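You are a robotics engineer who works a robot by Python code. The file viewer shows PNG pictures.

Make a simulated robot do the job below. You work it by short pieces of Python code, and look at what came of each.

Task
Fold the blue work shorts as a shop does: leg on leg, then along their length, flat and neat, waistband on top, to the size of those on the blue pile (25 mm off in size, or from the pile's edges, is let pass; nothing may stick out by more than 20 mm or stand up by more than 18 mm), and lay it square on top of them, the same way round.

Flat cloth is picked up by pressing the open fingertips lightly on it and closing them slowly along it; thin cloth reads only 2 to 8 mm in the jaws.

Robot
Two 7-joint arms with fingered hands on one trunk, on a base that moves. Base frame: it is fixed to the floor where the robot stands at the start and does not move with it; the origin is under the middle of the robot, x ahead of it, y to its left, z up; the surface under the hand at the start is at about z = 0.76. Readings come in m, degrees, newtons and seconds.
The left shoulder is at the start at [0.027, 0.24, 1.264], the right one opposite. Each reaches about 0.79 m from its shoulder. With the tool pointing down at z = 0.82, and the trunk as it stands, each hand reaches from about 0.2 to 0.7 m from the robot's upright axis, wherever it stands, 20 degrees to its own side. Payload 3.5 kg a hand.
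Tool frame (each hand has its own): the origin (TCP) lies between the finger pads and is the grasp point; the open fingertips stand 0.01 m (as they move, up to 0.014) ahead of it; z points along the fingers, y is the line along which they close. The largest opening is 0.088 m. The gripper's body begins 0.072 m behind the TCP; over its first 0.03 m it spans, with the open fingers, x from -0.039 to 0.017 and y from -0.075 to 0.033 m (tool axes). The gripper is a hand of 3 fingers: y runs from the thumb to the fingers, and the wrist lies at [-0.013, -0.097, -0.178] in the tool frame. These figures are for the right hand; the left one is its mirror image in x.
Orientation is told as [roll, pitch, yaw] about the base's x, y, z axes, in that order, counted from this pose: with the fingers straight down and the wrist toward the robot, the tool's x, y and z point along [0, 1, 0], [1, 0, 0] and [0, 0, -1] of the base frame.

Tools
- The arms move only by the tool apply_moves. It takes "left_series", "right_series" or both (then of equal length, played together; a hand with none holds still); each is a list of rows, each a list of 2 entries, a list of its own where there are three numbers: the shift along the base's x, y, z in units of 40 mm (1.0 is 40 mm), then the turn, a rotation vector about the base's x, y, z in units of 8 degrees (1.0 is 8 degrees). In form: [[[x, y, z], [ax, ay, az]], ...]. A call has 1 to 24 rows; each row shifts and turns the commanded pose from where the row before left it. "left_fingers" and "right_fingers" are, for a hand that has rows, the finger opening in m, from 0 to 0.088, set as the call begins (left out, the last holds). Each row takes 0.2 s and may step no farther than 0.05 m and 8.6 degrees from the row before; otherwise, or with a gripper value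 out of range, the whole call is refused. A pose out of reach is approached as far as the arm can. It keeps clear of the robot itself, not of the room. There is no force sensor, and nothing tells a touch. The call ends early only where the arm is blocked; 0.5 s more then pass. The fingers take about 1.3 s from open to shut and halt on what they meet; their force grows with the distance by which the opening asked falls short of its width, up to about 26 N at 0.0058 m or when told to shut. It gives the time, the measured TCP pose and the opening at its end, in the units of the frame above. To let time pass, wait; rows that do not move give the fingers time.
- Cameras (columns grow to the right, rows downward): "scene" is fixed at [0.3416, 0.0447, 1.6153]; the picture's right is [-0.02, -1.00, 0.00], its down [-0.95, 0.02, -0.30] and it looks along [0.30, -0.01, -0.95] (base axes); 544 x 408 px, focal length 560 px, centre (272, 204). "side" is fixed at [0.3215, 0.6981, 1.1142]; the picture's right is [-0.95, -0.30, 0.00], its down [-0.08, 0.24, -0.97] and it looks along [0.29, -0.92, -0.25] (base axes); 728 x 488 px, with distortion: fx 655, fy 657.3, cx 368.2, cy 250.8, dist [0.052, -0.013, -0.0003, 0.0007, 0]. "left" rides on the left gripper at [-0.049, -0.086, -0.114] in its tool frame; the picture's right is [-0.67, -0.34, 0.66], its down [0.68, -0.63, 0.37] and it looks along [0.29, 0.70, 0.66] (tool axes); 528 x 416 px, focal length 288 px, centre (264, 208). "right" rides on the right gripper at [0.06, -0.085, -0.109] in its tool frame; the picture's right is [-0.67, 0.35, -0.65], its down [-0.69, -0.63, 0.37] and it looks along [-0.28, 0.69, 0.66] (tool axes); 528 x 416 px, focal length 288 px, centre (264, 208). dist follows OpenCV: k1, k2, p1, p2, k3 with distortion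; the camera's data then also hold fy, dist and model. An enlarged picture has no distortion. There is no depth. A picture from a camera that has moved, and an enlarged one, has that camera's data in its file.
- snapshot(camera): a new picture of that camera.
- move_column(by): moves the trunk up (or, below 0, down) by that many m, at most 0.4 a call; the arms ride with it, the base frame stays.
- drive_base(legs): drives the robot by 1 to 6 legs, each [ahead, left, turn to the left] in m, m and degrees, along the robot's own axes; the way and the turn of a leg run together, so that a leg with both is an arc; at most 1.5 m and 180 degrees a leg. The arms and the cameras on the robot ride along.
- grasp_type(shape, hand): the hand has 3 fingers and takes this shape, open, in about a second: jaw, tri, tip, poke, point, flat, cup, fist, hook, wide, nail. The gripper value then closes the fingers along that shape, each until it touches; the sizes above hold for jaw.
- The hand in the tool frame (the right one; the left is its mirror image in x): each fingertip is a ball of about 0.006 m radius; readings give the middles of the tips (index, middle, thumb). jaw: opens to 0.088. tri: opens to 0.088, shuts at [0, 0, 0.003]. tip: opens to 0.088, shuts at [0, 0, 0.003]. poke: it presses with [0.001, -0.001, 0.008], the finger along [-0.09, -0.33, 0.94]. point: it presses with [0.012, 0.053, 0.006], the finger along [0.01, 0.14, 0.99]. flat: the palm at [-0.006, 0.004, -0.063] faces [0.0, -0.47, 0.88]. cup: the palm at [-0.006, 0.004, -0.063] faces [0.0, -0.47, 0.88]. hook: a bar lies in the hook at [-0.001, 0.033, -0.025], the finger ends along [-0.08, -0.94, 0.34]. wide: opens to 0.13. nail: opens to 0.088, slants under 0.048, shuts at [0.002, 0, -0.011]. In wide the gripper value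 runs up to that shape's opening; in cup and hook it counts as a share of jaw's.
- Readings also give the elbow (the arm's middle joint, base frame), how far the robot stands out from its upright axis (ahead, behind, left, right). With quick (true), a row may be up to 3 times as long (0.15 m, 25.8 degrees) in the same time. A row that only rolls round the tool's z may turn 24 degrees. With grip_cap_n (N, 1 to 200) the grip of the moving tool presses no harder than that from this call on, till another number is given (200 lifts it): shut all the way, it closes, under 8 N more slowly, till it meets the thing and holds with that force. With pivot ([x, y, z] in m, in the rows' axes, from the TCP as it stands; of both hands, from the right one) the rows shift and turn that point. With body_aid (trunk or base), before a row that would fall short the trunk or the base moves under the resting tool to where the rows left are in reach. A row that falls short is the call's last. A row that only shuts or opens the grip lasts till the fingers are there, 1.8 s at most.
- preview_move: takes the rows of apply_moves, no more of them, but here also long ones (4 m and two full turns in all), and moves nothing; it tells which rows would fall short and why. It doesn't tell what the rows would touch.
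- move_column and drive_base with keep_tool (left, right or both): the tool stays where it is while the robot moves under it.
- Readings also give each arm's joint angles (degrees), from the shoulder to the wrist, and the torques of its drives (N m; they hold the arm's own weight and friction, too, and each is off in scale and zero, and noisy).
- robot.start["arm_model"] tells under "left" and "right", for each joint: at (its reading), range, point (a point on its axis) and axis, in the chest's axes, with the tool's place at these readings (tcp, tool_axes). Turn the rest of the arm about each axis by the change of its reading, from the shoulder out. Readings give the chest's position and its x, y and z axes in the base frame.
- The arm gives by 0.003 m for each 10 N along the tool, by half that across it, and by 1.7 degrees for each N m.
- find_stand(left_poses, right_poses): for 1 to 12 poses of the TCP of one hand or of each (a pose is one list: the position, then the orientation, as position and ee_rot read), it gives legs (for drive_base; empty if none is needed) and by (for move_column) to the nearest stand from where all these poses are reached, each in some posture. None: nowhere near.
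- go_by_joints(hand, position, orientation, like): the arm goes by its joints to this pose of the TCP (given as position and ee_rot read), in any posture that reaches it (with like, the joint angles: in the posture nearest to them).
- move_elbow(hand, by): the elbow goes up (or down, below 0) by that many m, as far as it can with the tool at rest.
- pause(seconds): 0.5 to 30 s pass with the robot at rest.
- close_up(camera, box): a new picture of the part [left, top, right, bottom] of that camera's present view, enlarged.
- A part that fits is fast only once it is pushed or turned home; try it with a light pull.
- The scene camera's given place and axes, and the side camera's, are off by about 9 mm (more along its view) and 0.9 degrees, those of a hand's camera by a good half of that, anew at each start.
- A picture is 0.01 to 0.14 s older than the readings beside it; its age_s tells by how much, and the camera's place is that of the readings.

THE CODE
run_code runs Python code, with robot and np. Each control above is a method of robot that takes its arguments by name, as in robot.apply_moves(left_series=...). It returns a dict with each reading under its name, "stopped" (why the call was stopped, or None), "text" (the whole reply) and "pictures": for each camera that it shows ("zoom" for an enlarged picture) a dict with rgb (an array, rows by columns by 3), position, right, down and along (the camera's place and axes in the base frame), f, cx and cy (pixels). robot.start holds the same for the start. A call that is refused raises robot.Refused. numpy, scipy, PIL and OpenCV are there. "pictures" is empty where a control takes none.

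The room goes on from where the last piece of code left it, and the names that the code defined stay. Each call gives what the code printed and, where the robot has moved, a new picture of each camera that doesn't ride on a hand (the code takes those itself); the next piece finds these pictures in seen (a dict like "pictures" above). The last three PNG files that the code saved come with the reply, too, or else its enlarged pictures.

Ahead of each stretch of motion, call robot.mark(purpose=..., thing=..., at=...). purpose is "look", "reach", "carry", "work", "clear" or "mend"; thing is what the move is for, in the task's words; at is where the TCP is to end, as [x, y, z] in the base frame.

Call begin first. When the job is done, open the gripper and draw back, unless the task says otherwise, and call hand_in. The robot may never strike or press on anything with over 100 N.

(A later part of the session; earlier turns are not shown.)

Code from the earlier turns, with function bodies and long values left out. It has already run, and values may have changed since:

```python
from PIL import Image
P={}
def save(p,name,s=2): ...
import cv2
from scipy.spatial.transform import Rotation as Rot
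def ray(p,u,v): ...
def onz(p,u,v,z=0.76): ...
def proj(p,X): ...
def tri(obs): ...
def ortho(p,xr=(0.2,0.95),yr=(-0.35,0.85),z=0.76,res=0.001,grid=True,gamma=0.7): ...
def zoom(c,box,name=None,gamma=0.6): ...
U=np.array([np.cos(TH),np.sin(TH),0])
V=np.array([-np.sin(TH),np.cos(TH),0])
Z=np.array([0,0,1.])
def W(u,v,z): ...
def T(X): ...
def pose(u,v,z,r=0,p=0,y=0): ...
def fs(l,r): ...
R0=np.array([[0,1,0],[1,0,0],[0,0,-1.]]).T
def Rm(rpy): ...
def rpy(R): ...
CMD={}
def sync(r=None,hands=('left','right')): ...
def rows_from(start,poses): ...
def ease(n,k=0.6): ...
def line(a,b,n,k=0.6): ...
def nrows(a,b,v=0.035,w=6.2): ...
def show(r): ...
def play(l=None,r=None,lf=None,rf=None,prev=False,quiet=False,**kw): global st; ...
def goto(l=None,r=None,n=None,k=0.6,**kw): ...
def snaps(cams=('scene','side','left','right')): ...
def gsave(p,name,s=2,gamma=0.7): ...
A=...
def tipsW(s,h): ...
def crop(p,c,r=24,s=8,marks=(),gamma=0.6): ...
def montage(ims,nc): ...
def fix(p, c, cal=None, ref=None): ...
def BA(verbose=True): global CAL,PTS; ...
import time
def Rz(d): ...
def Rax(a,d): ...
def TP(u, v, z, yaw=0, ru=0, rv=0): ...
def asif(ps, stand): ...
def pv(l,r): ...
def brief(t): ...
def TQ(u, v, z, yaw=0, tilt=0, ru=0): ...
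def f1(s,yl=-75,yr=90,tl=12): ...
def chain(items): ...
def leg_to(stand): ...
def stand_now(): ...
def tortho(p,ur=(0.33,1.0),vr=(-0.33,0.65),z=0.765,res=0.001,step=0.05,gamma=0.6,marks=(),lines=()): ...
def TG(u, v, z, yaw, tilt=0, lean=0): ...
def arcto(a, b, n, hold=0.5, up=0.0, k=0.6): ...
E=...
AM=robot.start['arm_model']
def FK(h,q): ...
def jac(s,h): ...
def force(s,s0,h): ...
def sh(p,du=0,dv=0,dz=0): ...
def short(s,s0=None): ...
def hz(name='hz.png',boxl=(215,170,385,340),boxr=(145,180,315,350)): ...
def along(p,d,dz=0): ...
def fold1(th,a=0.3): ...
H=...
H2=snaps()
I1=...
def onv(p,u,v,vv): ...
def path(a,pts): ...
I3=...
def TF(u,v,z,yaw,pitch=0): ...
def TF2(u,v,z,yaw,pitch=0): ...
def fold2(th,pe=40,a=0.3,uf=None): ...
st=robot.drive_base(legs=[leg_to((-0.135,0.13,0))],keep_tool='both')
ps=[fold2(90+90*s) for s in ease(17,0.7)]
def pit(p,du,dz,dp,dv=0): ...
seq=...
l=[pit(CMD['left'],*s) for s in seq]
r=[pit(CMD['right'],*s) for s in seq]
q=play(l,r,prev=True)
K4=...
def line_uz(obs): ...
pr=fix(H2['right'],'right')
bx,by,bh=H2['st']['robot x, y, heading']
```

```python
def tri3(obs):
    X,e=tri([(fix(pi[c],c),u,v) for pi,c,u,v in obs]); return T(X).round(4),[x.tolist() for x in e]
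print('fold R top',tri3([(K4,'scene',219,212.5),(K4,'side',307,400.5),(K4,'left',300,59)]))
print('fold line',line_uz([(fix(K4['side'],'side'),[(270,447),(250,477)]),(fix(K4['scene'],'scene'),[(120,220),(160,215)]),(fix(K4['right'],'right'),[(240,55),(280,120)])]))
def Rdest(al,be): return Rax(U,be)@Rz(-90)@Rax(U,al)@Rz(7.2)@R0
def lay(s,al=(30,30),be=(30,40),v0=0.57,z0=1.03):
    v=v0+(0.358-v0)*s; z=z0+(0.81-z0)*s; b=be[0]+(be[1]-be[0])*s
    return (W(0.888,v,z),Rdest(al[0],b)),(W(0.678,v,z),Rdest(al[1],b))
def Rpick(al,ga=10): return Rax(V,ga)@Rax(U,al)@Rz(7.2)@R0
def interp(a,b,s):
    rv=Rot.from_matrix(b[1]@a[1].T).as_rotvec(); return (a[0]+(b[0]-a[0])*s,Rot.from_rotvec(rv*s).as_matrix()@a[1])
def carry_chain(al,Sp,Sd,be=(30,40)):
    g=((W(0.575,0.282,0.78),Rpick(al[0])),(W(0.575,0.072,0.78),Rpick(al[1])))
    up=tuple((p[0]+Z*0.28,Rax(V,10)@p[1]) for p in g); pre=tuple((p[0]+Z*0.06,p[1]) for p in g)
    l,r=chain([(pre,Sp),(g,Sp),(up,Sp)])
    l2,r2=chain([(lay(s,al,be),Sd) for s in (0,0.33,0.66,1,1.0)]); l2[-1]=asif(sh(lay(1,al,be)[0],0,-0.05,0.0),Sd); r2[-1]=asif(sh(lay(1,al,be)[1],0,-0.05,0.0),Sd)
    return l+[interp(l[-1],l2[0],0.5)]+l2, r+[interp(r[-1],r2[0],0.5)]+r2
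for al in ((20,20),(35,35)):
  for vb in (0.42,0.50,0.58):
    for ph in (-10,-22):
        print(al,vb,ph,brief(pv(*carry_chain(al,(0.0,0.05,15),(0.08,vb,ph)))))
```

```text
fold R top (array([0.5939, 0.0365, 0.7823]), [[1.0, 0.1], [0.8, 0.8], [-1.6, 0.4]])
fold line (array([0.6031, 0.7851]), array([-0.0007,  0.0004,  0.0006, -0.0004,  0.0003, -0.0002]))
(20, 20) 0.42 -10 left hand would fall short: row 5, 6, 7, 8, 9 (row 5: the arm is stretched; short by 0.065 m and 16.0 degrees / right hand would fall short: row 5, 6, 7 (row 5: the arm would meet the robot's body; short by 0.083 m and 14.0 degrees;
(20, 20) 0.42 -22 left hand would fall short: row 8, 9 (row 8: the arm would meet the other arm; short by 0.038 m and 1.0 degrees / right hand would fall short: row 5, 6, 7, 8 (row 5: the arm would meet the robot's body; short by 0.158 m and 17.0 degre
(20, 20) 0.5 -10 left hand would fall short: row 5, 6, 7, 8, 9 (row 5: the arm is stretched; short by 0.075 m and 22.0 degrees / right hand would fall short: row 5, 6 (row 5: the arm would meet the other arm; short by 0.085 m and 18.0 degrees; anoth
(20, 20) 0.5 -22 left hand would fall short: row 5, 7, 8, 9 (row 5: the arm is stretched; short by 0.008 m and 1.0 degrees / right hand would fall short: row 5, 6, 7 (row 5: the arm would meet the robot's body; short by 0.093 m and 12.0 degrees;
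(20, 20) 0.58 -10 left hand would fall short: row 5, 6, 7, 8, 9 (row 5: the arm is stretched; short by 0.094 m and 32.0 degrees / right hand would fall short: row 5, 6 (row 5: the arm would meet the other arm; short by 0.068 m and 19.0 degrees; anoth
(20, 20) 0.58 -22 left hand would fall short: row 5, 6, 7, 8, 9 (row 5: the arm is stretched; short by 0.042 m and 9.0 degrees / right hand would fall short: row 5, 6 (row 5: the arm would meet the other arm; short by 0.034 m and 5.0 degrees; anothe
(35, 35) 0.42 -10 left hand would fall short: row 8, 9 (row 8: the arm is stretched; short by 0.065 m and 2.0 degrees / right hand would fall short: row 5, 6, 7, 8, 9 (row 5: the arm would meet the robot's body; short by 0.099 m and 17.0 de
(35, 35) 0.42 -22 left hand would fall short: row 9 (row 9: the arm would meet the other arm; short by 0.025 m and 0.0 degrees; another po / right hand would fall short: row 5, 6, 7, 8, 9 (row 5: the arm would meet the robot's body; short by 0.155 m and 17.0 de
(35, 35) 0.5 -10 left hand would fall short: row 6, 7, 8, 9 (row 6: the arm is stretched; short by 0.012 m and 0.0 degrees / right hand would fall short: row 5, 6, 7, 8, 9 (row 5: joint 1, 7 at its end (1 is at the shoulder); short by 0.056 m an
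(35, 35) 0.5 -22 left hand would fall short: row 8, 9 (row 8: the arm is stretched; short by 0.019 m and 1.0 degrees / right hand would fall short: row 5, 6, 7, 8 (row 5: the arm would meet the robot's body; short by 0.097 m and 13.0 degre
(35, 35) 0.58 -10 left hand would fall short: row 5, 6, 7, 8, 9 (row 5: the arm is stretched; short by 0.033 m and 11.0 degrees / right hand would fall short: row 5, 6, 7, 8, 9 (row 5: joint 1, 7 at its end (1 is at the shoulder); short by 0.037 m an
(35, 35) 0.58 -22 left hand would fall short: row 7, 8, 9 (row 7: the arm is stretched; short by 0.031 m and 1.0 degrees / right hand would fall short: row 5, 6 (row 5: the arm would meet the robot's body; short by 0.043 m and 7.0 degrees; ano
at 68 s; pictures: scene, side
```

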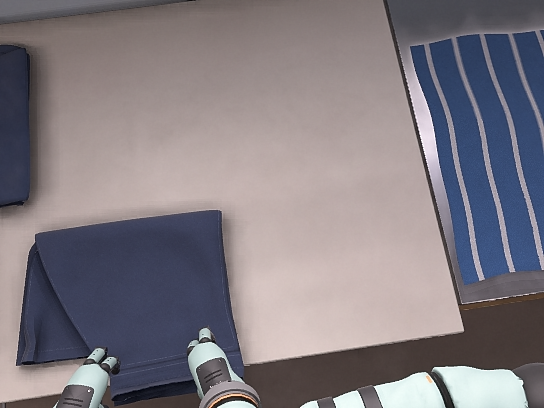

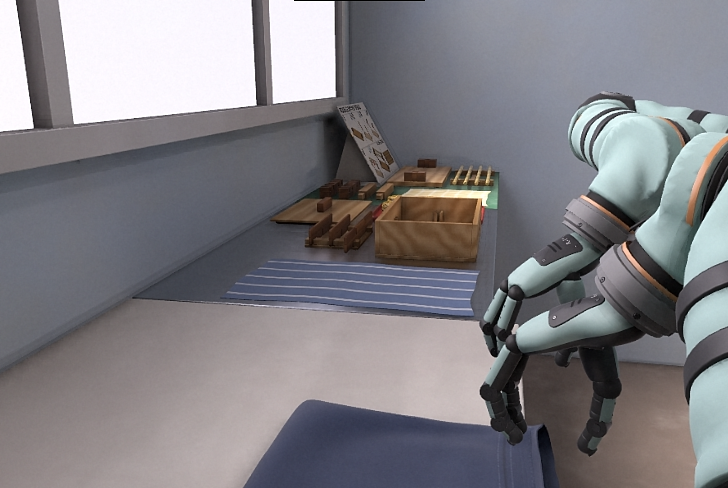

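```python
def bRot(a,t):
    # a (n,3) unit, t (n,)
    K=np.zeros((len(t),3,3)); K[:,0,1]=-a[:,2];K[:,0,2]=a[:,1];K[:,1,0]=a[:,2];K[:,1,2]=-a[:,0];K[:,2,0]=-a[:,1];K[:,2,1]=a[:,0]
    return np.eye(3)+np.sin(t)[:,None,None]*K+(1-np.cos(t))[:,None,None]*(K@K)
MM={h:dict(at=np.radians(AM[h]['at']),pt=np.array(AM[h]['point']),ax=np.array(AM[h]['axis'])/np.linalg.norm(AM[h]['axis'],axis=1)[:,None],tcp=np.array(AM[h]['tcp']),R=np.array(AM[h]['tool_axes']).T,lim=np.radians(AM[h]['range'])) for h in ('left','right')}
def bFK(h,q):
    m=MM[h]; n=len(q); R=np.tile(np.eye(3),(n,1,1)); t=np.zeros((n,3)); pts=np.zeros((n,7,3)); axs=np.zeros((n,7,3))
    for i in range(7):
        p=R@m['pt'][i]+t; a=R@m['ax'][i]; pts[:,i]=p; axs[:,i]=a
        dR=bRot(a,q[:,i]-m['at'][i]); R=dR@R; t=np.einsum('nij,nj->ni',dR,t-p)+p
    return R@m['tcp']+t,R@m['R'],pts,axs
def bIK(h,p,Rt,q,it=60,marg=3):
    lim=MM[h]['lim']+np.radians([marg,-marg]); q=q.copy()
    for k in range(it):
        x,R,pts,axs=bFK(h,q); e=np.c_[p-x,0.2*Rot.from_matrix(Rt@R.transpose(0,2,1)).as_rotvec()]
        J=np.concatenate([np.cross(axs,x[:,None]-pts),0.2*axs],2).transpose(0,2,1)
        d=np.einsum('nji,nj->ni',J,np.linalg.solve(J@J.transpose(0,2,1)+1e-3*np.eye(6)*(1 if k<it-15 else 0.1),e[...,None])[...,0])
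        d*=np.minimum(1,0.5/(np.abs(d).max(1)+1e-9))[:,None]; q=np.clip(q+d,lim[:,0],lim[:,1])
    x,R,pts,axs=bFK(h,q); e=np.c_[p-x,0.2*Rot.from_matrix(Rt@R.transpose(0,2,1)).as_rotvec()]
    return q,np.linalg.norm(e,axis=1),pts
bx,by,bh=st['robot x, y, heading']
CP=Rz(-bh)@(np.array(st['chest position'])-[bx,by,0]); CR=Rz(-bh)@np.array(st['chest axes']).T; print(CP,CR)
def tochest(ps,stand):
    M=Rz(-(stand[2]+7.2)); return CR.T@(M@(ps[0]-W(stand[0],stand[1],0))-CP),CR.T@M@ps[1]
def fromchest(x,stand): return (x@CR.T+CP)@Rz(stand[2]+7.2).T+W(stand[0],stand[1],0)
rng=np.random.default_rng(0)
def sols(h,ps,stand,n=120):
    p,Rt=tochest(ps,stand); lim=MM[h]['lim']; q0=rng.uniform(lim[:,0],lim[:,1],(n,7)); q0[:,0]=rng.uniform(.5,2.4,n); q0[:,1]=rng.uniform(0,1.3,n); q0[:,2]=rng.uniform(-1.8,.8,n); q0[:,3]=rng.uniform(.3,2,n)
    q,e,pts=bIK(h,p,Rt,q0); ok=e<0.002
    return np.degrees(q[ok]),fromchest(pts[ok],stand)@np.array([U,V,Z]).T
for Sd,s in (((0.10,0.68,-22),0),((0.085,0.5,-25),1)):
  for h,i in (('left',0),('right',1)):
    q,pts=sols(h,lay(s,(42,42))[i],Sd); print(Sd,s,h,len(q))
    for k in np.argsort(pts[:,3,2])[::max(1,len(q)//8)]: print('  ',q[k].round(0),'elbow',pts[k,3].round(2),'wrist',pts[k,5].round(2))
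```

```text
[0.0799 0.0016 0.9952] [[ 0.9374  0.0025  0.3481]
 [-0.0023  1.     -0.0008]
 [-0.3481  0.      0.9375]]
(0.1, 0.68, -22) 0 left 95
   [110.  16.  15.  45. 135. 123.  52.] elbow [0.58 0.7  1.02] wrist [0.78 0.58 1.2 ]
   [112.  10.  30.  46. 120. 121.  46.] elbow [0.57 0.68 1.03] wrist [0.78 0.58 1.2 ]
   [110.  25.  -8.  45. 161. 120.  63.] elbow [0.6  0.73 1.03] wrist [0.78 0.58 1.2 ]
   [ 112.   34.  -31.   46.   81. -112.  -31.] elbow [0.61 0.76 1.05] wrist [0.78 0.58 1.2 ]
   [ 115.   37.  -41.   46. -161.  108.   80.] elbow [0.61 0.77 1.06] wrist [0.78 0.58 1.2 ]
   [ 119.   41.  -55.   46. -145.  101.   86.] elbow [0.6  0.78 1.08] wrist [0.78 0.58 1.2 ]
   [128.  44. -82.  46. 114. -89. -34.] elbow [0.59 0.79 1.12] wrist [0.78 0.58 1.2 ]
   [ 142.   41. -121.   46.  -78.   71.   96.] elbow [0.57 0.77 1.17] wrist [0.78 0.58 1.2 ]
   [ 147.   36. -142.   46.  161.  -64.  -53.] elbow [0.55 0.76 1.18] wrist [0.78 0.58 1.2 ]
(0.1, 0.68, -22) 0 right 60
   [115.  15. -42.  83. 157. 161. -87.] elbow [0.44 0.37 1.04] wrist [0.55 0.59 1.19]
   [ 115.   15.  -42.   83.  120. -161. -124.] elbow [0.44 0.37 1.04] wrist [0.55 0.59 1.19]
   [116.  16. -43.  83. 161. 158. -84.] elbow [0.44 0.37 1.04] wrist [0.55 0.59 1.19]
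   [ 122.   21.  -54.   83.  116. -140. -135.] elbow [0.43 0.35 1.08] wrist [0.55 0.59 1.19]
   [ 126.   24.  -59.   83. -161.  132.  -56.] elbow [0.43 0.35 1.1 ] wrist [0.55 0.59 1.19]
   [ 128.   25.  -64.   83. -154.  127.  -51.] elbow [0.42 0.35 1.11] wrist [0.55 0.59 1.19]
   [ 134.   28.  -73.   83. -140.  116.  -43.] elbow [0.41 0.35 1.14] wrist [0.55 0.59 1.19]
   [ 140.   29.  -81.   83. -128.  107.  -38.] elbow [0.39 0.35 1.16] wrist [0.55 0.59 1.19]
   [ 162.   27. -113.   83.  -89.   76.  -29.] elbow [0.34 0.4  1.24] wrist [0.55 0.59 1.19]
(0.085, 0.5, -25) 1 left 100
   [  88.    9.   12.   47.   19. -100.  -54.] elbow [0.55 0.5  0.9 ] wrist [0.78 0.34 0.98]
   [  88.   14.    0.   47.   30. -101.  -48.] elbow [0.56 0.51 0.9 ] wrist [0.78 0.34 0.98]
   [ 88.  21. -16.  47.  45. -99. -41.] elbow [0.58 0.54 0.91] wrist [0.78 0.34 0.98]
   [ 90.  26. -29.  47.  55. -97. -37.] elbow [0.59 0.55 0.92] wrist [0.78 0.34 0.98]
   [ 94.  31. -45.  48.  68. -92. -33.] elbow [0.6  0.56 0.95] wrist [0.78 0.34 0.98]
   [107.  -9.  84.  48.  88.  76.  53.] elbow [0.5  0.42 0.96] wrist [0.78 0.34 0.98]
   [103.  37. -73.  48.  86. -80. -30.] elbow [0.6  0.57 0.99] wrist [0.78 0.34 0.98]
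   [ 128.    0.  144.   47. -112.  -48.  -89.] elbow [0.51 0.43 1.04] wrist [0.78 0.34 0.98]
   [ 128.   28. -144.   47.  140.  -47.  -44.] elbow [0.57 0.52 1.08] wrist [0.78 0.34 0.98]
(0.085, 0.5, -25) 1 right 58
   [  65.  -20.  -13.   89.  119.  128. -101.] elbow [0.33 0.3  0.79] wrist [0.55 0.35 0.97]
   [ 73.  -2. -29.  90. 142. 130. -82.] elbow [0.35 0.22 0.81] wrist [0.55 0.35 0.97]
   [  76.    4.  -36.   90.   62. -127. -163.] elbow [0.36 0.19 0.83] wrist [0.55 0.35 0.97]
   [ 80.   8. -41.  90. 161. 124. -65.] elbow [0.37 0.17 0.84] wrist [0.55 0.35 0.97]
   [ 100.   23.  -68.   91. -161.  100.  -31.] elbow [0.39 0.11 0.95] wrist [0.55 0.35 0.97]
   [ 105.   25.  -75.   91. -153.   93.  -25.] elbow [0.39 0.11 0.98] wrist [0.55 0.35 0.97]
   [ 117.   27.  -90.   91. -138.   79.  -12.] elbow [0.39 0.12 1.04] wrist [0.55 0.35 0.97]
   [ 130.   25. -107.   91.   91.  -62. -147.] elbow [0.39 0.15 1.1 ] wrist [0.55 0.35 0.97]
   [ 149.   13. -132.   90.  -94.   33.   11.] elbow [0.37 0.24 1.16] wrist [0.55 0.35 0.97]
at 68 s; pictures: none, as the robot has not moved
```

```python
for nm,pi,px in (('cab I1',I1,(239,42.5)),('cab I3',I3,(231.5,49)),('cab E',E,(264,29)),('bowl base I3',I3,(243.5,80))):
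    print(nm,T(onz(fix(pi['right'],'right'),*px,0.0)).round(3))
print('mixer head corner',tri3([(H,'right',331.5,37.5),(I1,'right',367,6)]))
print('mixer knob',tri3([(H,'right',302,59),(I1,'right',337,24),(E,'right',353,6)]))
print('guard post',tri3([(H,'right',270,43),(I1,'right',293,7),(I3,'right',283,18)]))
print('table FL corner',tri3([(H2,'right',243.5,98.5),(I1,'right',283.5,52),(I3,'right',249,84.5),(E,'right',340,4)]))
ims=[cv2.resize((255*(pi['right']['rgb'][0:170,190:400]/255.)**0.6).astype(np.uint8),None,fx=3,fy=3,interpolation=cv2.INTER_CUBIC) for pi in (H,I1,I3,E)]
Image.fromarray(montage(ims,2)).save('m.png')
```

```text
cab I1 [0.069 2.233 0.   ]
cab I3 [0.07  2.225 0.   ]
cab E [0.067 2.216 0.   ]
bowl base I3 [0.268 2.071 0.   ]
mixer head corner (array([0.4491, 1.8407, 0.7489]), [[-0.1, -0.2], [0.2, 0.3]])
mixer knob (array([0.4086, 1.3986, 0.6896]), [[-0.6, -1.0], [0.1, 1.2], [0.5, 0.2]])
guard post (array([0.2574, 1.473 , 0.5933]), [[0.2, -0.2], [1.0, 0.3], [-1.4, -0.1]])
table FL corner (array([0.3681, 0.631 , 0.7578]), [[0.4, 0.2], [-0.4, 0.3], [-0.6, -0.7], [0.1, -0.0]])
at 68 s; pictures: m.png
```

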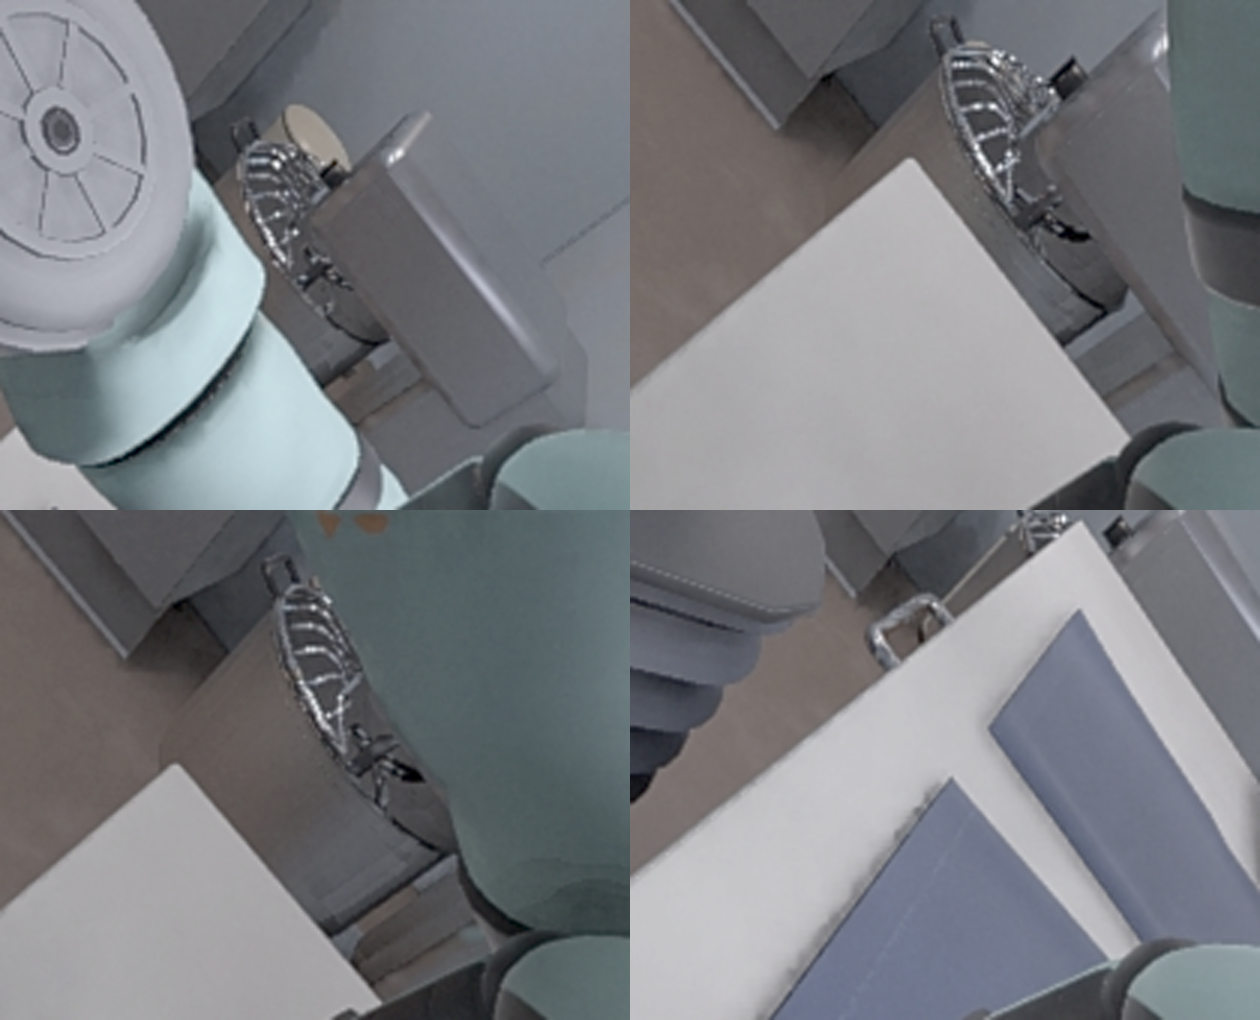

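```python
def Rd(al,be,psi=0): return Rax(U,be)@Rz(-90+psi)@Rax(U,al)@Rz(7.2)@R0
for Sd,v,z in (((0.09,0.66,-25),0.57,1.03),((0.08,0.50,-25),0.358,0.81)):
  for al in (0,20,40):
    for be in (10,35):
      for psi in (0,25):
        q,pts=sols('right',(W(0.68,v,z),Rd(al,be,psi)),Sd,150)
        ok=(pts[:,3,2]>0.86)&(q[:,1]>10) if len(q) else []
        if len(q)==0: print(Sd,al,be,psi,'none'); continue
        a=q[ok&(q[:,5]<0)]; b=q[ok&(q[:,5]>0)]
        f=lambda x,j,wrap=False: '-' if len(x)==0 else '%d..%d'%((x[:,j]%360 if wrap else x[:,j]).min(),(x[:,j]%360 if wrap else x[:,j]).max())
        print(Sd,al,be,psi,'| present q7',f(a,6,True),'q6',f(a,5),'| flipped q5',f(b,4,True),'q6',f(b,5),'q7',f(b,6))
```

```text
(0.09, 0.66, -25) 0 10 0 none
(0.09, 0.66, -25) 0 10 25 none
(0.09, 0.66, -25) 0 35 0 none
(0.09, 0.66, -25) 0 35 25 | present q7 131..147 q6 -121..-100 | flipped q5 219..291 q6 96..125 q7 -118..-110
(0.09, 0.66, -25) 20 10 0 | present q7 - q6 - | flipped q5 - q6 - q7 -
(0.09, 0.66, -25) 20 10 25 | present q7 139..169 q6 -130..-77 | flipped q5 199..290 q6 76..129 q7 -104..-83
(0.09, 0.66, -25) 20 35 0 | present q7 165..191 q6 -131..-95 | flipped q5 207..286 q6 94..133 q7 -86..-71
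(0.09, 0.66, -25) 20 35 25 | present q7 130..169 q6 -112..-55 | flipped q5 199..311 q6 55..123 q7 -93..-69
(0.09, 0.66, -25) 40 10 0 | present q7 195..204 q6 -124..-105 | flipped q5 207..240 q6 106..128 q7 -65..-52
(0.09, 0.66, -25) 40 10 25 | present q7 169..169 q6 -60..-59 | flipped q5 199..267 q6 59..115 q7 -73..-42
(0.09, 0.66, -25) 40 35 0 | present q7 190..215 q6 -134..-79 | flipped q5 199..295 q6 65..128 q7 -58..-34
(0.09, 0.66, -25) 40 35 25 | present q7 - q6 - | flipped q5 199..282 q6 34..108 q7 -61..-25
(0.08, 0.5, -25) 0 10 0 | present q7 - q6 - | flipped q5 - q6 - q7 -
(0.08, 0.5, -25) 0 10 25 | present q7 - q6 - | flipped q5 - q6 - q7 -
(0.08, 0.5, -25) 0 35 0 | present q7 150..156 q6 -106..-97 | flipped q5 245..263 q6 98..105 q7 -91..-89
(0.08, 0.5, -25) 0 35 25 | present q7 111..146 q6 -119..-52 | flipped q5 199..309 q6 53..115 q7 -109..-86
(0.08, 0.5, -25) 20 10 0 | present q7 - q6 - | flipped q5 - q6 - q7 -
(0.08, 0.5, -25) 20 10 25 | present q7 166..169 q6 -120..-74 | flipped q5 199..258 q6 59..107 q7 -78..-49
(0.08, 0.5, -25) 20 35 0 | present q7 159..169 q6 -66..-55 | flipped q5 199..303 q6 51..116 q7 -71..-47
(0.08, 0.5, -25) 20 35 25 | present q7 150..163 q6 -110..-27 | flipped q5 199..297 q6 20..99 q7 -80..-43
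(0.08, 0.5, -25) 40 10 0 | present q7 212..212 q6 -115..-105 | flipped q5 199..220 q6 96..112 q7 -40..-26
(0.08, 0.5, -25) 40 10 25 | present q7 190..202 q6 -91..-56 | flipped q5 156..230 q6 49..113 q7 -84..-1
(0.08, 0.5, -25) 40 35 0 | present q7 203..208 q6 -120..-52 | flipped q5 199..248 q6 57..102 q7 -36..-3
(0.08, 0.5, -25) 40 35 25 | present q7 190..250 q6 -70..-23 | flipped q5 199..215 q6 22..75 q7 -34..61
at 68 s; pictures: none, as the robot has not moved
```

```python
def Rh(al,psi,be): 
    # hand in the package's frame (as at pick-up): lean about the closing line, turn, then pitch toward the package
    return Rax(V,be)@Rz(psi)@Rax(U,al)@Rz(7.2)@R0
def lay(s,cfg,v0=0.57,z0=1.03,be=(35,35)):
    v=v0+(0.358-v0)*s; z=z0+(0.81-z0)*s; b=be[0]+(be[1]-be[0])*s
    return (W(0.885,v,z),Rz(-90)@Rh(*cfg[0],b)),(W(0.68,v,z),Rz(-90)@Rh(*cfg[1],b))
def carry_chain(cfg,Sp,S1,S2,sm=0.45,be=(35,35)):
    g=((W(0.575,0.279,0.78),Rh(*cfg[0],10)),(W(0.575,0.074,0.78),Rh(*cfg[1],10)))
    pre=tuple((p[0]+Z*0.06,p[1]) for p in g); up=tuple((p[0]+W(-0.08,0,0.25),p[1]) for p in g)
    l,r=chain([(pre,Sp),(g,Sp),(up,Sp)])
    e=lay(1,cfg,be=be)
    l2,r2=chain([(lay(0,cfg,be=be),S1),(lay(sm,cfg,be=be),S1),(lay(sm,cfg,be=be),S2),(lay((1+sm)/2,cfg,be=be),S2),(e,S2),((sh(e[0],0,-0.05,0.005),sh(e[1],0,-0.05,0.005)),S2)])
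    return l+[interp(l[-1],l2[0],0.5)]+l2, r+[interp(r[-1],r2[0],0.5)]+r2
Sp=stand_now(); t0=time.time()
for cfg in (((30,0),(10,20)),((30,15),(15,25)),((20,20),(10,25)),((20,25),(20,25))):
  for S1,S2 in (((0.09,0.66,-28),(0.08,0.50,-28)),((0.09,0.68,-35),(0.08,0.52,-35)),((0.09,0.62,-22),(0.08,0.46,-24))):
    print(cfg,S1,S2,brief(pv(*carry_chain(cfg,Sp,S1,S2))))
print(time.time()-t0)
```

```text
((30, 0), (10, 20)) (0.09, 0.66, -28) (0.08, 0.5, -28) left hand would fall short: row 6, 10 (row 6: the arm is stretched; short by 0.048 m and 0.0 degrees / right hand would fall short: row 7 (row 7: the arm would meet the robot's body; short by 0.04 m and 0.0 degrees; another
((30, 0), (10, 20)) (0.09, 0.68, -35) (0.08, 0.52, -35) right hand would fall short: row 5, 6, 7, 8 (row 5: the arm would meet the robot's body; short by 0.044 m and 8.0 degree
((30, 0), (10, 20)) (0.09, 0.62, -22) (0.08, 0.46, -24) left hand would fall short: row 6, 10 (row 6: the arm is stretched; short by 0.093 m and 0.0 degrees / right hand would fall short: row 7 (row 7: the arm would meet the robot's body; short by 0.023 m and 0.0 degrees; anothe
((30, 15), (15, 25)) (0.09, 0.66, -28) (0.08, 0.5, -28) left hand would fall short: row 6, 10 (row 6: the arm is stretched; short by 0.006 m and 0.0 degrees
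((30, 15), (15, 25)) (0.09, 0.68, -35) (0.08, 0.52, -35) right hand would fall short: row 5, 7, 8 (row 5: the arm would meet the robot's body; short by 0.012 m and 2.0 degrees; 
((30, 15), (15, 25)) (0.09, 0.62, -22) (0.08, 0.46, -24) left hand would fall short: row 6 (row 6: the arm is stretched; short by 0.019 m and 0.0 degrees; another posture of the
((20, 20), (10, 25)) (0.09, 0.66, -28) (0.08, 0.5, -28) left hand would fall short: row 6, 7, 10 (row 6: the arm is stretched; short by 0.116 m and 1.0 degrees / right hand would fall short: row 7 (row 7: the arm would meet the robot's body; short by 0.01 m and 0.0 degrees; another
((20, 20), (10, 25)) (0.09, 0.68, -35) (0.08, 0.52, -35) left hand would fall short: row 6, 10 (row 6: the arm is stretched; short by 0.024 m and 0.0 degrees / right hand would fall short: row 5, 6, 7, 8 (row 5: the arm would meet the robot's body; short by 0.033 m and 6.0 degree
((20, 20), (10, 25)) (0.09, 0.62, -22) (0.08, 0.46, -24) left hand would fall short: row 5, 6, 7, 8, 9, 10 (row 5: the arm is stretched; short by 0.009 m and 4.0 degrees / right hand would fall short: row 5, 6, 7 (row 5: the arm would meet the other arm; short by 0.003 m and 1.0 degrees; ano
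((20, 25), (20, 25)) (0.09, 0.66, -28) (0.08, 0.5, -28) left hand would fall short: row 6, 10 (row 6: the arm is stretched; short by 0.093 m and 0.0 degrees
((20, 25), (20, 25)) (0.09, 0.68, -35) (0.08, 0.52, -35) left hand would fall short: row 6, 10 (row 6: the arm is stretched; short by 0.013 m and 0.0 degrees / right hand would fall short: row 7 (row 7: the arm would meet the robot's body; short by 0.03 m and 0.0 degrees
((20, 25), (20, 25)) (0.09, 0.62, -22) (0.08, 0.46, -24) left hand would fall short: row 5, 6, 10 (row 5: the arm is stretched; short by 0.004 m and 2.0 degrees
42.1662118434906
at 68 s; pictures: scene, side
```

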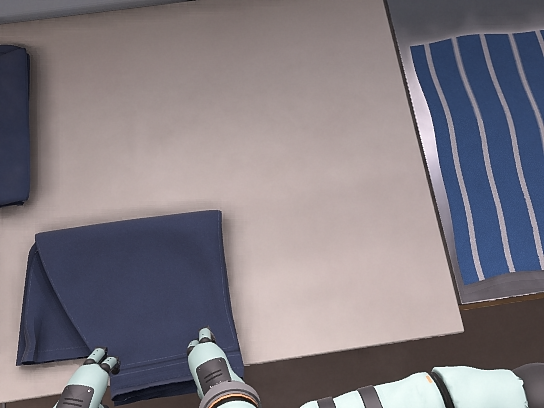

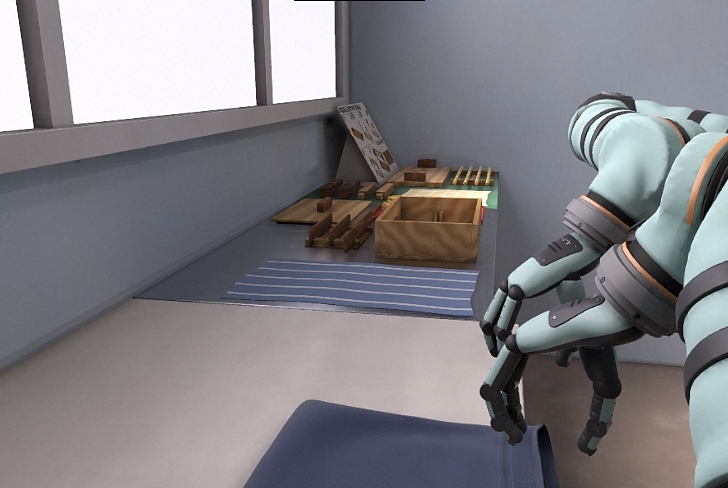

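```python
def carry_chain(cfg,Sp,S1,S2,sm=0.42,be=(35,35),du=0):
    g=((W(0.58,0.279,0.775),Rh(*cfg[0],8)),(W(0.58,0.074,0.775),Rh(*cfg[1],8)))
    pre=tuple((p[0]+Z*0.06,p[1]) for p in g); up=tuple((p[0]+W(-0.1,0,0.25),Rax(V,15)@p[1]) for p in g)
    l,r=chain([(pre,Sp),(g,Sp),(up,Sp)])
    ly=lambda s,z0=1.03: tuple(sh(p,du) for p in lay(s,cfg,0.58,z0,be))
    e=ly(1); rel=tuple((p[0]+W(0,-0.06,0.0),Rax(U,-20)@p[1]) for p in e)
    l2,r2=chain([(ly(0,1.06),S1),(ly(sm),S1),(ly(sm),S2),(ly((1+sm)/2),S2),(e,S2),(rel,S2)])
    return l+[interp(l[-1],l2[0],0.5)]+l2, r+[interp(r[-1],r2[0],0.5)]+r2
for cfg in (((36,12),(20,20)),((40,10),(22,22)),((35,18),(18,25))):
  for S1,S2 in (((0.085,0.66,-28),(0.08,0.50,-28)),((0.085,0.645,-27),(0.08,0.48,-26))):
    for du in (0,0.012):
      print(cfg,S1,S2,du,brief(pv(*carry_chain(cfg,Sp,S1,S2,du=du))))
```

```text
((36, 12), (20, 20)) (0.085, 0.66, -28) (0.08, 0.5, -28) 0 right hand would fall short: row 7 (row 7: the arm would meet the robot's body; short by 0.01 m and 0.0 degrees
((36, 12), (20, 20)) (0.085, 0.66, -28) (0.08, 0.5, -28) 0.012 right hand would fall short: row 7 (row 7: the arm would meet the robot's body; short by 0.036 m and 0.0 degrees
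((36, 12), (20, 20)) (0.085, 0.645, -27) (0.08, 0.48, -26) 0 right hand would fall short: row 7 (row 7: the arm would meet the robot's body; short by 0.01 m and 0.0 degrees
((36, 12), (20, 20)) (0.085, 0.645, -27) (0.08, 0.48, -26) 0.012 right hand would fall short: row 7 (row 7: the arm would meet the robot's body; short by 0.037 m and 0.0 degrees
((40, 10), (22, 22)) (0.085, 0.66, -28) (0.08, 0.5, -28) 0 OK
((40, 10), (22, 22)) (0.085, 0.66, -28) (0.08, 0.5, -28) 0.012 right hand would fall short: row 7 (row 7: the arm would meet the robot's body; short by 0.01 m and 0.0 degrees
((40, 10), (22, 22)) (0.085, 0.645, -27) (0.08, 0.48, -26) 0 right hand would fall short: row 7 (row 7: the arm would meet the robot's body; short by 0.018 m and 0.0 degrees
((40, 10), (22, 22)) (0.085, 0.645, -27) (0.08, 0.48, -26) 0.012 right hand would fall short: row 7 (row 7: the arm would meet the robot's body; short by 0.008 m and 0.0 degrees
((35, 18), (18, 25)) (0.085, 0.66, -28) (0.08, 0.5, -28) 0 OK
((35, 18), (18, 25)) (0.085, 0.66, -28) (0.08, 0.5, -28) 0.012 right hand would fall short: row 7 (row 7: the arm would meet the robot's body; short by 0.01 m and 0.0 degrees
((35, 18), (18, 25)) (0.085, 0.645, -27) (0.08, 0.48, -26) 0 OK
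((35, 18), (18, 25)) (0.085, 0.645, -27) (0.08, 0.48, -26) 0.012 right hand would fall short: row 7 (row 7: the arm would meet the robot's body; short by 0.01 m and 0.0 degrees
at 68 s; pictures: scene, side
```

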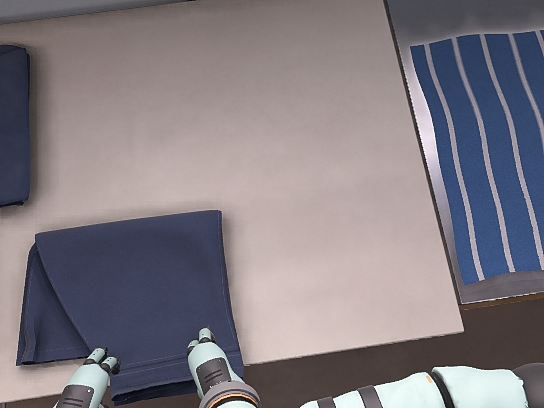

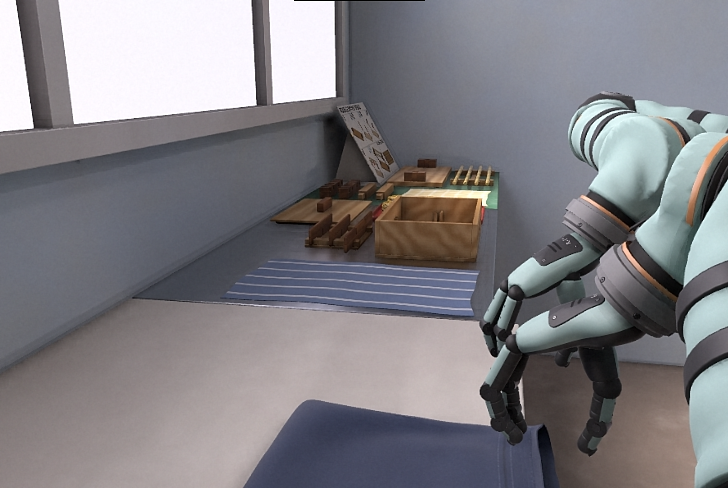

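```python
cfg=((38,14),(21,23))
for S1,S2,sm,be in (((0.085,0.65,-27),(0.08,0.515,-27),0.52,(35,35)),((0.085,0.64,-27),(0.08,0.52,-27),0.6,(35,35)),((0.09,0.58,-27),(0.09,0.58,-27),0.5,(45,20)),((0.09,0.60,-29),(0.09,0.60,-29),0.5,(45,15))):
    for du in (0,0.012):
      print(S1,S2,du,brief(pv(*carry_chain(cfg,Sp,S1,S2,sm,be,du))))
```

```text
(0.085, 0.65, -27) (0.08, 0.515, -27) 0 OK
(0.085, 0.65, -27) (0.08, 0.515, -27) 0.012 OK
(0.085, 0.64, -27) (0.08, 0.52, -27) 0 OK
(0.085, 0.64, -27) (0.08, 0.52, -27) 0.012 OK
(0.09, 0.58, -27) (0.09, 0.58, -27) 0 OK
(0.09, 0.58, -27) (0.09, 0.58, -27) 0.012 OK
(0.09, 0.6, -29) (0.09, 0.6, -29) 0 OK
(0.09, 0.6, -29) (0.09, 0.6, -29) 0.012 OK
at 68 s; pictures: scene, side
```

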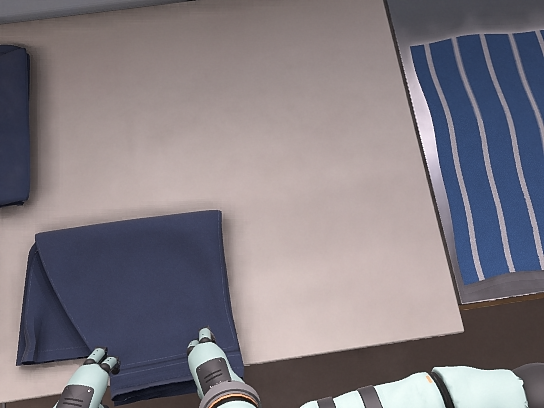

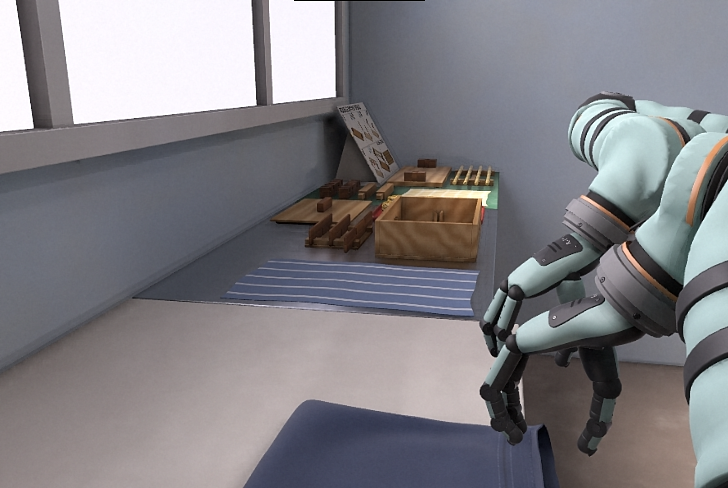

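```python
TIPS={'right':np.array([[0.0048,0.0338,0.003],[-0.0091,0.0345,0.003],[0,-0.035,0.003]])}; TIPS['left']=TIPS['right']*[-1,1,1]
def design(h,c,uf,vth,dz=0.0115,zf=0.7668):
    best=None
    for ga in np.arange(2,18,0.1):
        R=Rh(*c,ga); t=np.array([T(R@x) for x in TIPS[h]]); e=abs(t[2,2]-t[:2,2].min()-dz)
        if best is None or e<best[0]: best=(e,ga,R,t)
    e,ga,R,t=best; p=np.array([uf-t[:2,0].min(),vth-t[2,1],zf-t[:2,2].min()])
    print(h,'pitch',round(ga,1),'tcp',p.round(4),'tips',(p+t).round(4).tolist()); return (W(*p),R),ga
gl,gaL=design('left',cfg[0],0.6145,0.277); gr,gaR=design('right',cfg[1],0.6125,0.068)
n=13
def appr(a,b,n):
    out=[]
    rv=Rot.from_matrix(b[1]@a[1].T).as_rotvec()
    for s in ease(n,0.85):
        sh_=1-(1-s)**1.6; sz=s**3.0
        out.append((a[0]+(b[0]-a[0])*np.array([sh_,sh_,sz]),Rot.from_rotvec(rv*min(1,1-(1-s)**1.25)).as_matrix()@a[1]))
    return out
l=appr(CMD['left'],sh(gl,0,0,0.001),n); r=appr(CMD['right'],sh(gr,0,0,0.001),n)
print(np.array([T(p[0]) for p in l]).round(3).tolist())
q=play(l,r,prev=True)
if 'every row' in q['text']:
    s_a=st
    robot.mark(purpose='reach',thing='folded blue work shorts',at=[float(x) for x in gr[0]])
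    play(l,r,lf=0.056,rf=0.056,quiet=True); short(st); print(st['left_elbow'],st['right_elbow'],st['left_joint angles'],st['right_joint angles']); s_b=st
    hz(boxl=(200,130,420,350),boxr=(120,160,340,380));
```

```text
left pitch 7.3 tcp [0.583  0.2837 0.7763] tips [[0.6154, 0.29, 0.7668], [0.6145, 0.3008, 0.7755], [0.5486, 0.277, 0.7783]]
right pitch 7.1 tcp [0.5839 0.0807 0.7771] tips [[0.6125, 0.099, 0.7724], [0.6176, 0.0873, 0.7668], [0.5512, 0.068, 0.7784]]
[[0.37, 0.207, 0.865], [0.388, 0.214, 0.865], [0.411, 0.222, 0.865], [0.439, 0.232, 0.864], [0.468, 0.242, 0.862], [0.496, 0.253, 0.857], [0.522, 0.262, 0.85], [0.544, 0.27, 0.84], [0.561, 0.276, 0.826], [0.572, 0.28, 0.811], [0.579, 0.282, 0.796], [0.582, 0.283, 0.784], [0.583, 0.284, 0.777]]
every row is in reach
left fingertips at the last pose, as now bent (base frame): [[0.566, 0.361, 0.768], [0.563, 0.372, 0.776], [0.52, 0.346, 0.778]]
right fingertips at the last pose, as now bent (base frame): [[0.588, 0.171, 0.774], [0.594, 0.16, 0.768], [0.548, 0.142, 0.778]]
left [0.5854 0.2817 0.7775] cmd [0.583  0.2837 0.7773] w 0.0548 tips [[0.6182, 0.2877, 0.7685], [0.6164, 0.2988, 0.7753], [0.5518, 0.2747, 0.7801]] F None
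right [0.5857 0.0805 0.7782] cmd [0.5839 0.0807 0.7781] w 0.0564 tips [[0.6146, 0.099, 0.7726], [0.6191, 0.0872, 0.7684], [0.5531, 0.0686, 0.779]] F None
[0.258, 0.375, 0.942] [0.316, -0.138, 0.939] [98.0, 20.7, -60.8, 46.2, 69.2, -122.8, 80.0] [91.5, 37.3, -55.3, 57.9, 104.8, -68.5, 38.8]
at 71 s; pictures: scene, side, hz.png
```

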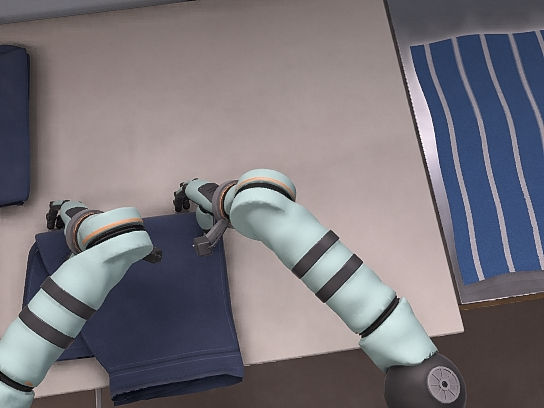

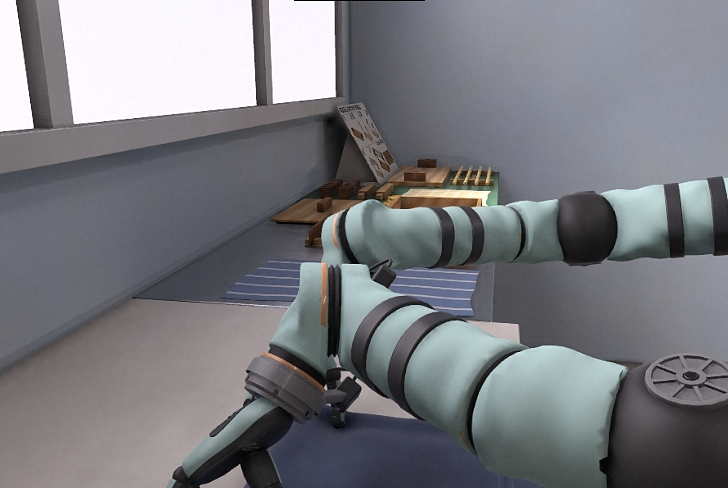

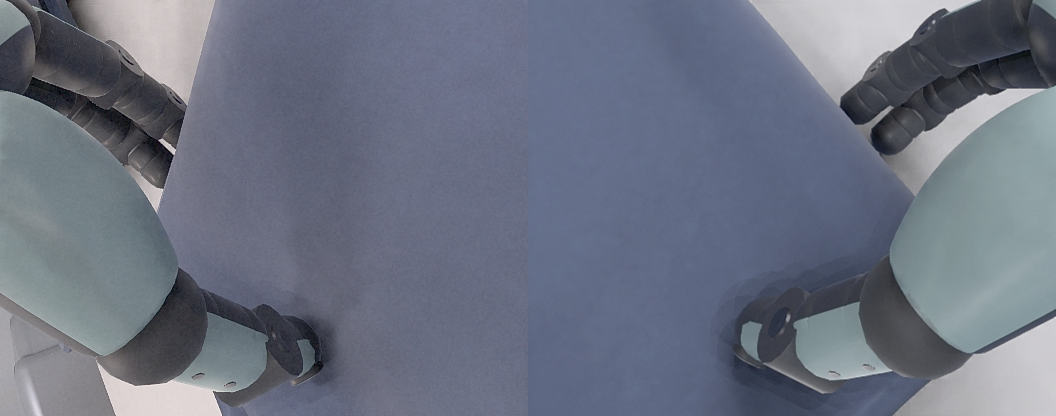

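```python
goto(sh(CMD['left'],-0.001,0.001,-0.0035),sh(CMD['right'],-0.001,0,-0.0035),n=1,quiet=True); short(st,s_b); print(st['left_fingertips'],s_b['left_fingertips'],st['right_fingertips'],s_b['right_fingertips'])
hz(boxl=(200,130,420,350),boxr=(120,160,340,380));
```

```text
left [0.5847 0.2816 0.7766] cmd [0.582  0.2847 0.7738] w 0.0548 tips [[0.6171, 0.2888, 0.7683], [0.6158, 0.2987, 0.7747], [0.5511, 0.2746, 0.7789]] F [ 2.9 -1.4  5.5]
right [0.5848 0.0806 0.7772] cmd [0.5829 0.0807 0.7746] w 0.0568 tips [[0.6137, 0.0991, 0.7718], [0.6182, 0.0873, 0.7677], [0.5521, 0.0688, 0.7778]] F [0.5 0.6 5.1]
[[-0.0035, 0.0339, 0.003], [0.0083, 0.0342, 0.0044], [-0.0001, -0.0344, 0.0019]] [[-0.0047, 0.0341, 0.0025], [0.0083, 0.0342, 0.0044], [-0.0001, -0.0344, 0.0019]] [[0.0045, 0.0342, 0.004], [-0.0087, 0.0342, 0.0027], [0.0004, -0.0346, 0.0035]] [[0.0045, 0.0342, 0.004], [-0.0087, 0.0342, 0.0027], [0.0004, -0.0346, 0.0035]]
at 72 s; pictures: scene, side, hz.png
```

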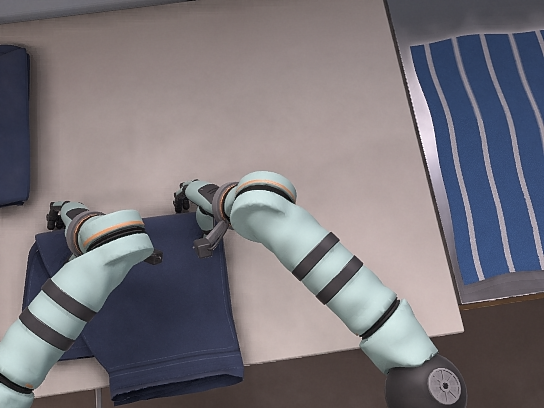

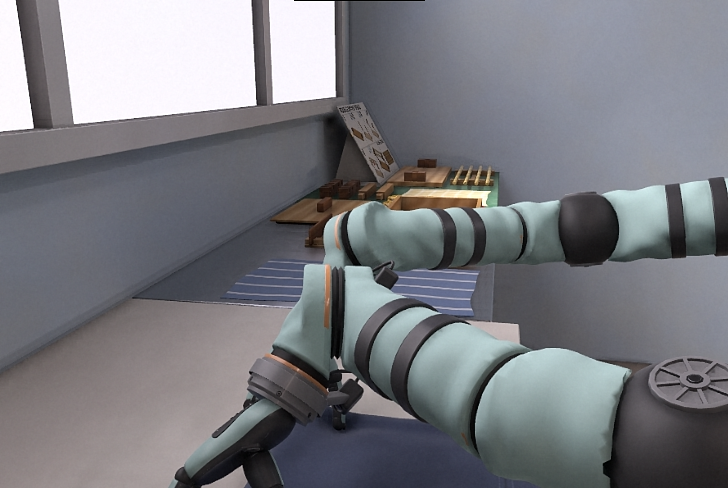

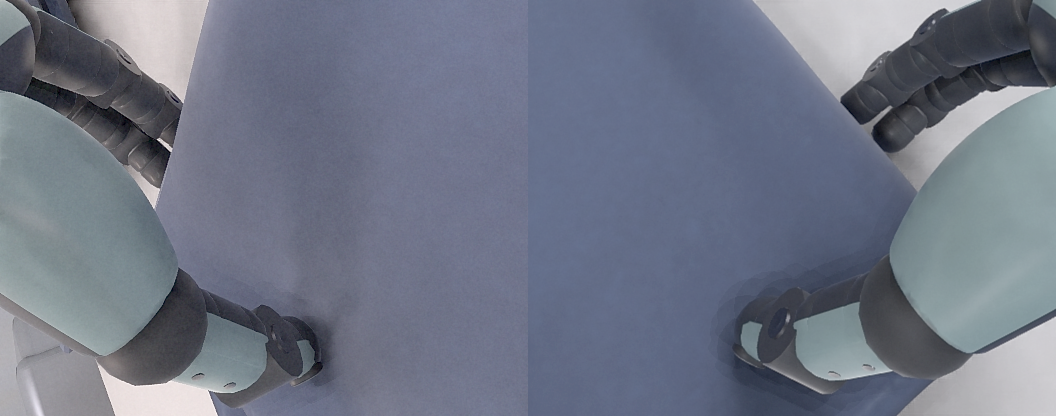

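```python
goto(along(CMD['left'],-0.011,0.0012),along(CMD['right'],-0.011,0.001),n=2,k=0,lf=0.031,rf=0.031,grip_cap_n=7,quiet=True); short(st,s_b); print(st['clock'])
hz(boxl=(200,130,420,350),boxr=(120,160,340,380));
z1=zoom('scene',(10,170,250,280),'z1.png')
```

```text
left [0.5744 0.2802 0.7758] cmd [0.5714 0.282  0.775 ] w 0.0352 tips [[0.5962, 0.2846, 0.7681], [0.5955, 0.295, 0.7766], [0.5542, 0.2758, 0.7761]] F [ 2.6 -0.1  0.7]
right [0.5747 0.0774 0.776 ] cmd [0.5728 0.0764 0.7756] w 0.0328 tips [[0.5911, 0.0907, 0.7729], [0.5978, 0.0798, 0.7671], [0.5558, 0.0714, 0.7774]] F [-0.   1.1  0.5]
72.5
at 73 s; pictures: scene, side, hz.png, z1.png
```

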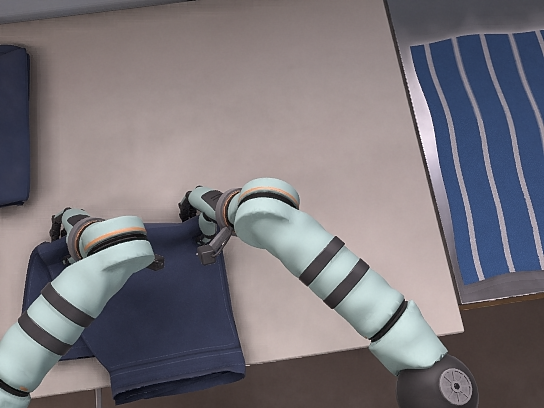

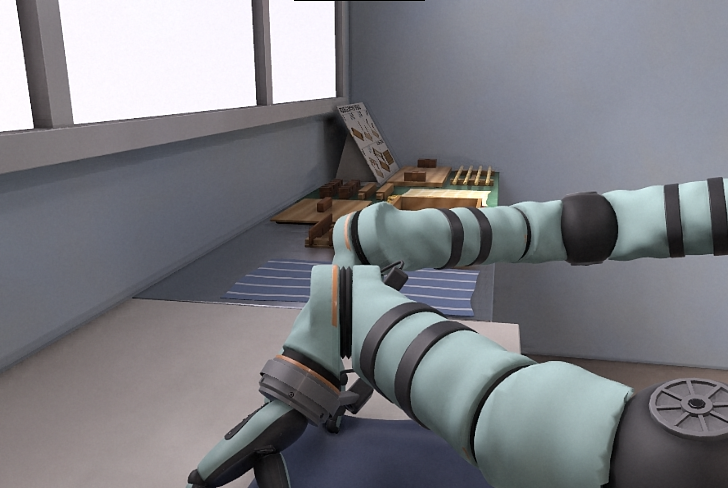

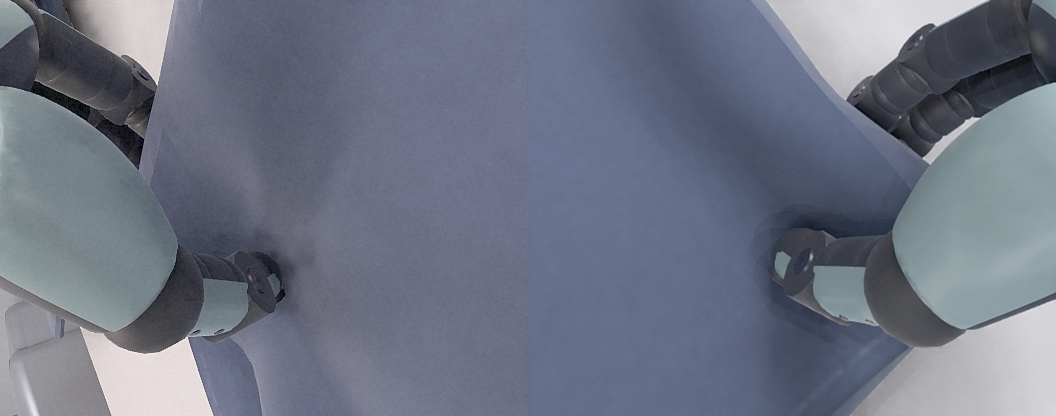

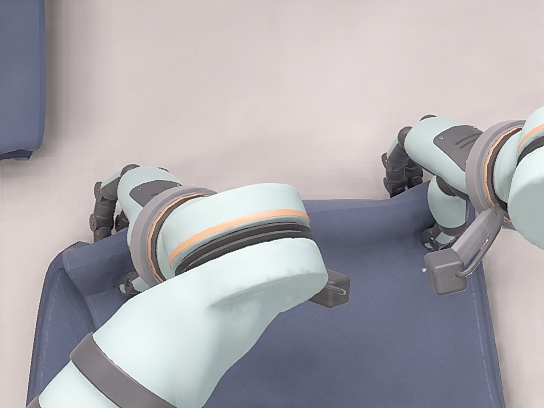

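```python
goto(along(CMD['left'],-0.009,-0.0005),along(CMD['right'],-0.009,-0.0005),n=2,k=0,lf=0.0,rf=0.0,grip_cap_n=200,quiet=True); short(st,s_b); print(st['clock'])
hz(boxl=(200,130,420,350),boxr=(120,160,340,380));
z1=zoom('scene',(10,170,250,280),'z1.png')
M0=snaps(); Image.fromarray(tortho(fix(M0['scene'],'scene'),(0.3,0.75),(-0.05,0.42),z=0.776,res=0.0006,marks=[T(st['left_position']),T(st['right_position'])])).save('o2.png')
```

```text
left [0.565  0.2772 0.7749] cmd [0.5627 0.2798 0.7745] w 0.014 tips [[0.5746, 0.2776, 0.7686], [0.5734, 0.2882, 0.7777], [0.5585, 0.2759, 0.7768]] F [ 1.5 -2.9  1.4]
right [0.5666 0.0733 0.7758] cmd [0.5645 0.0728 0.7751] w 0.0152 tips [[0.5761, 0.0796, 0.7733], [0.5797, 0.0687, 0.7683], [0.5616, 0.0725, 0.7782]] F [-0.1  4.2  0.9]
74.2
at 75 s; pictures: scene, side, hz.png, z1.png, o2.png
```

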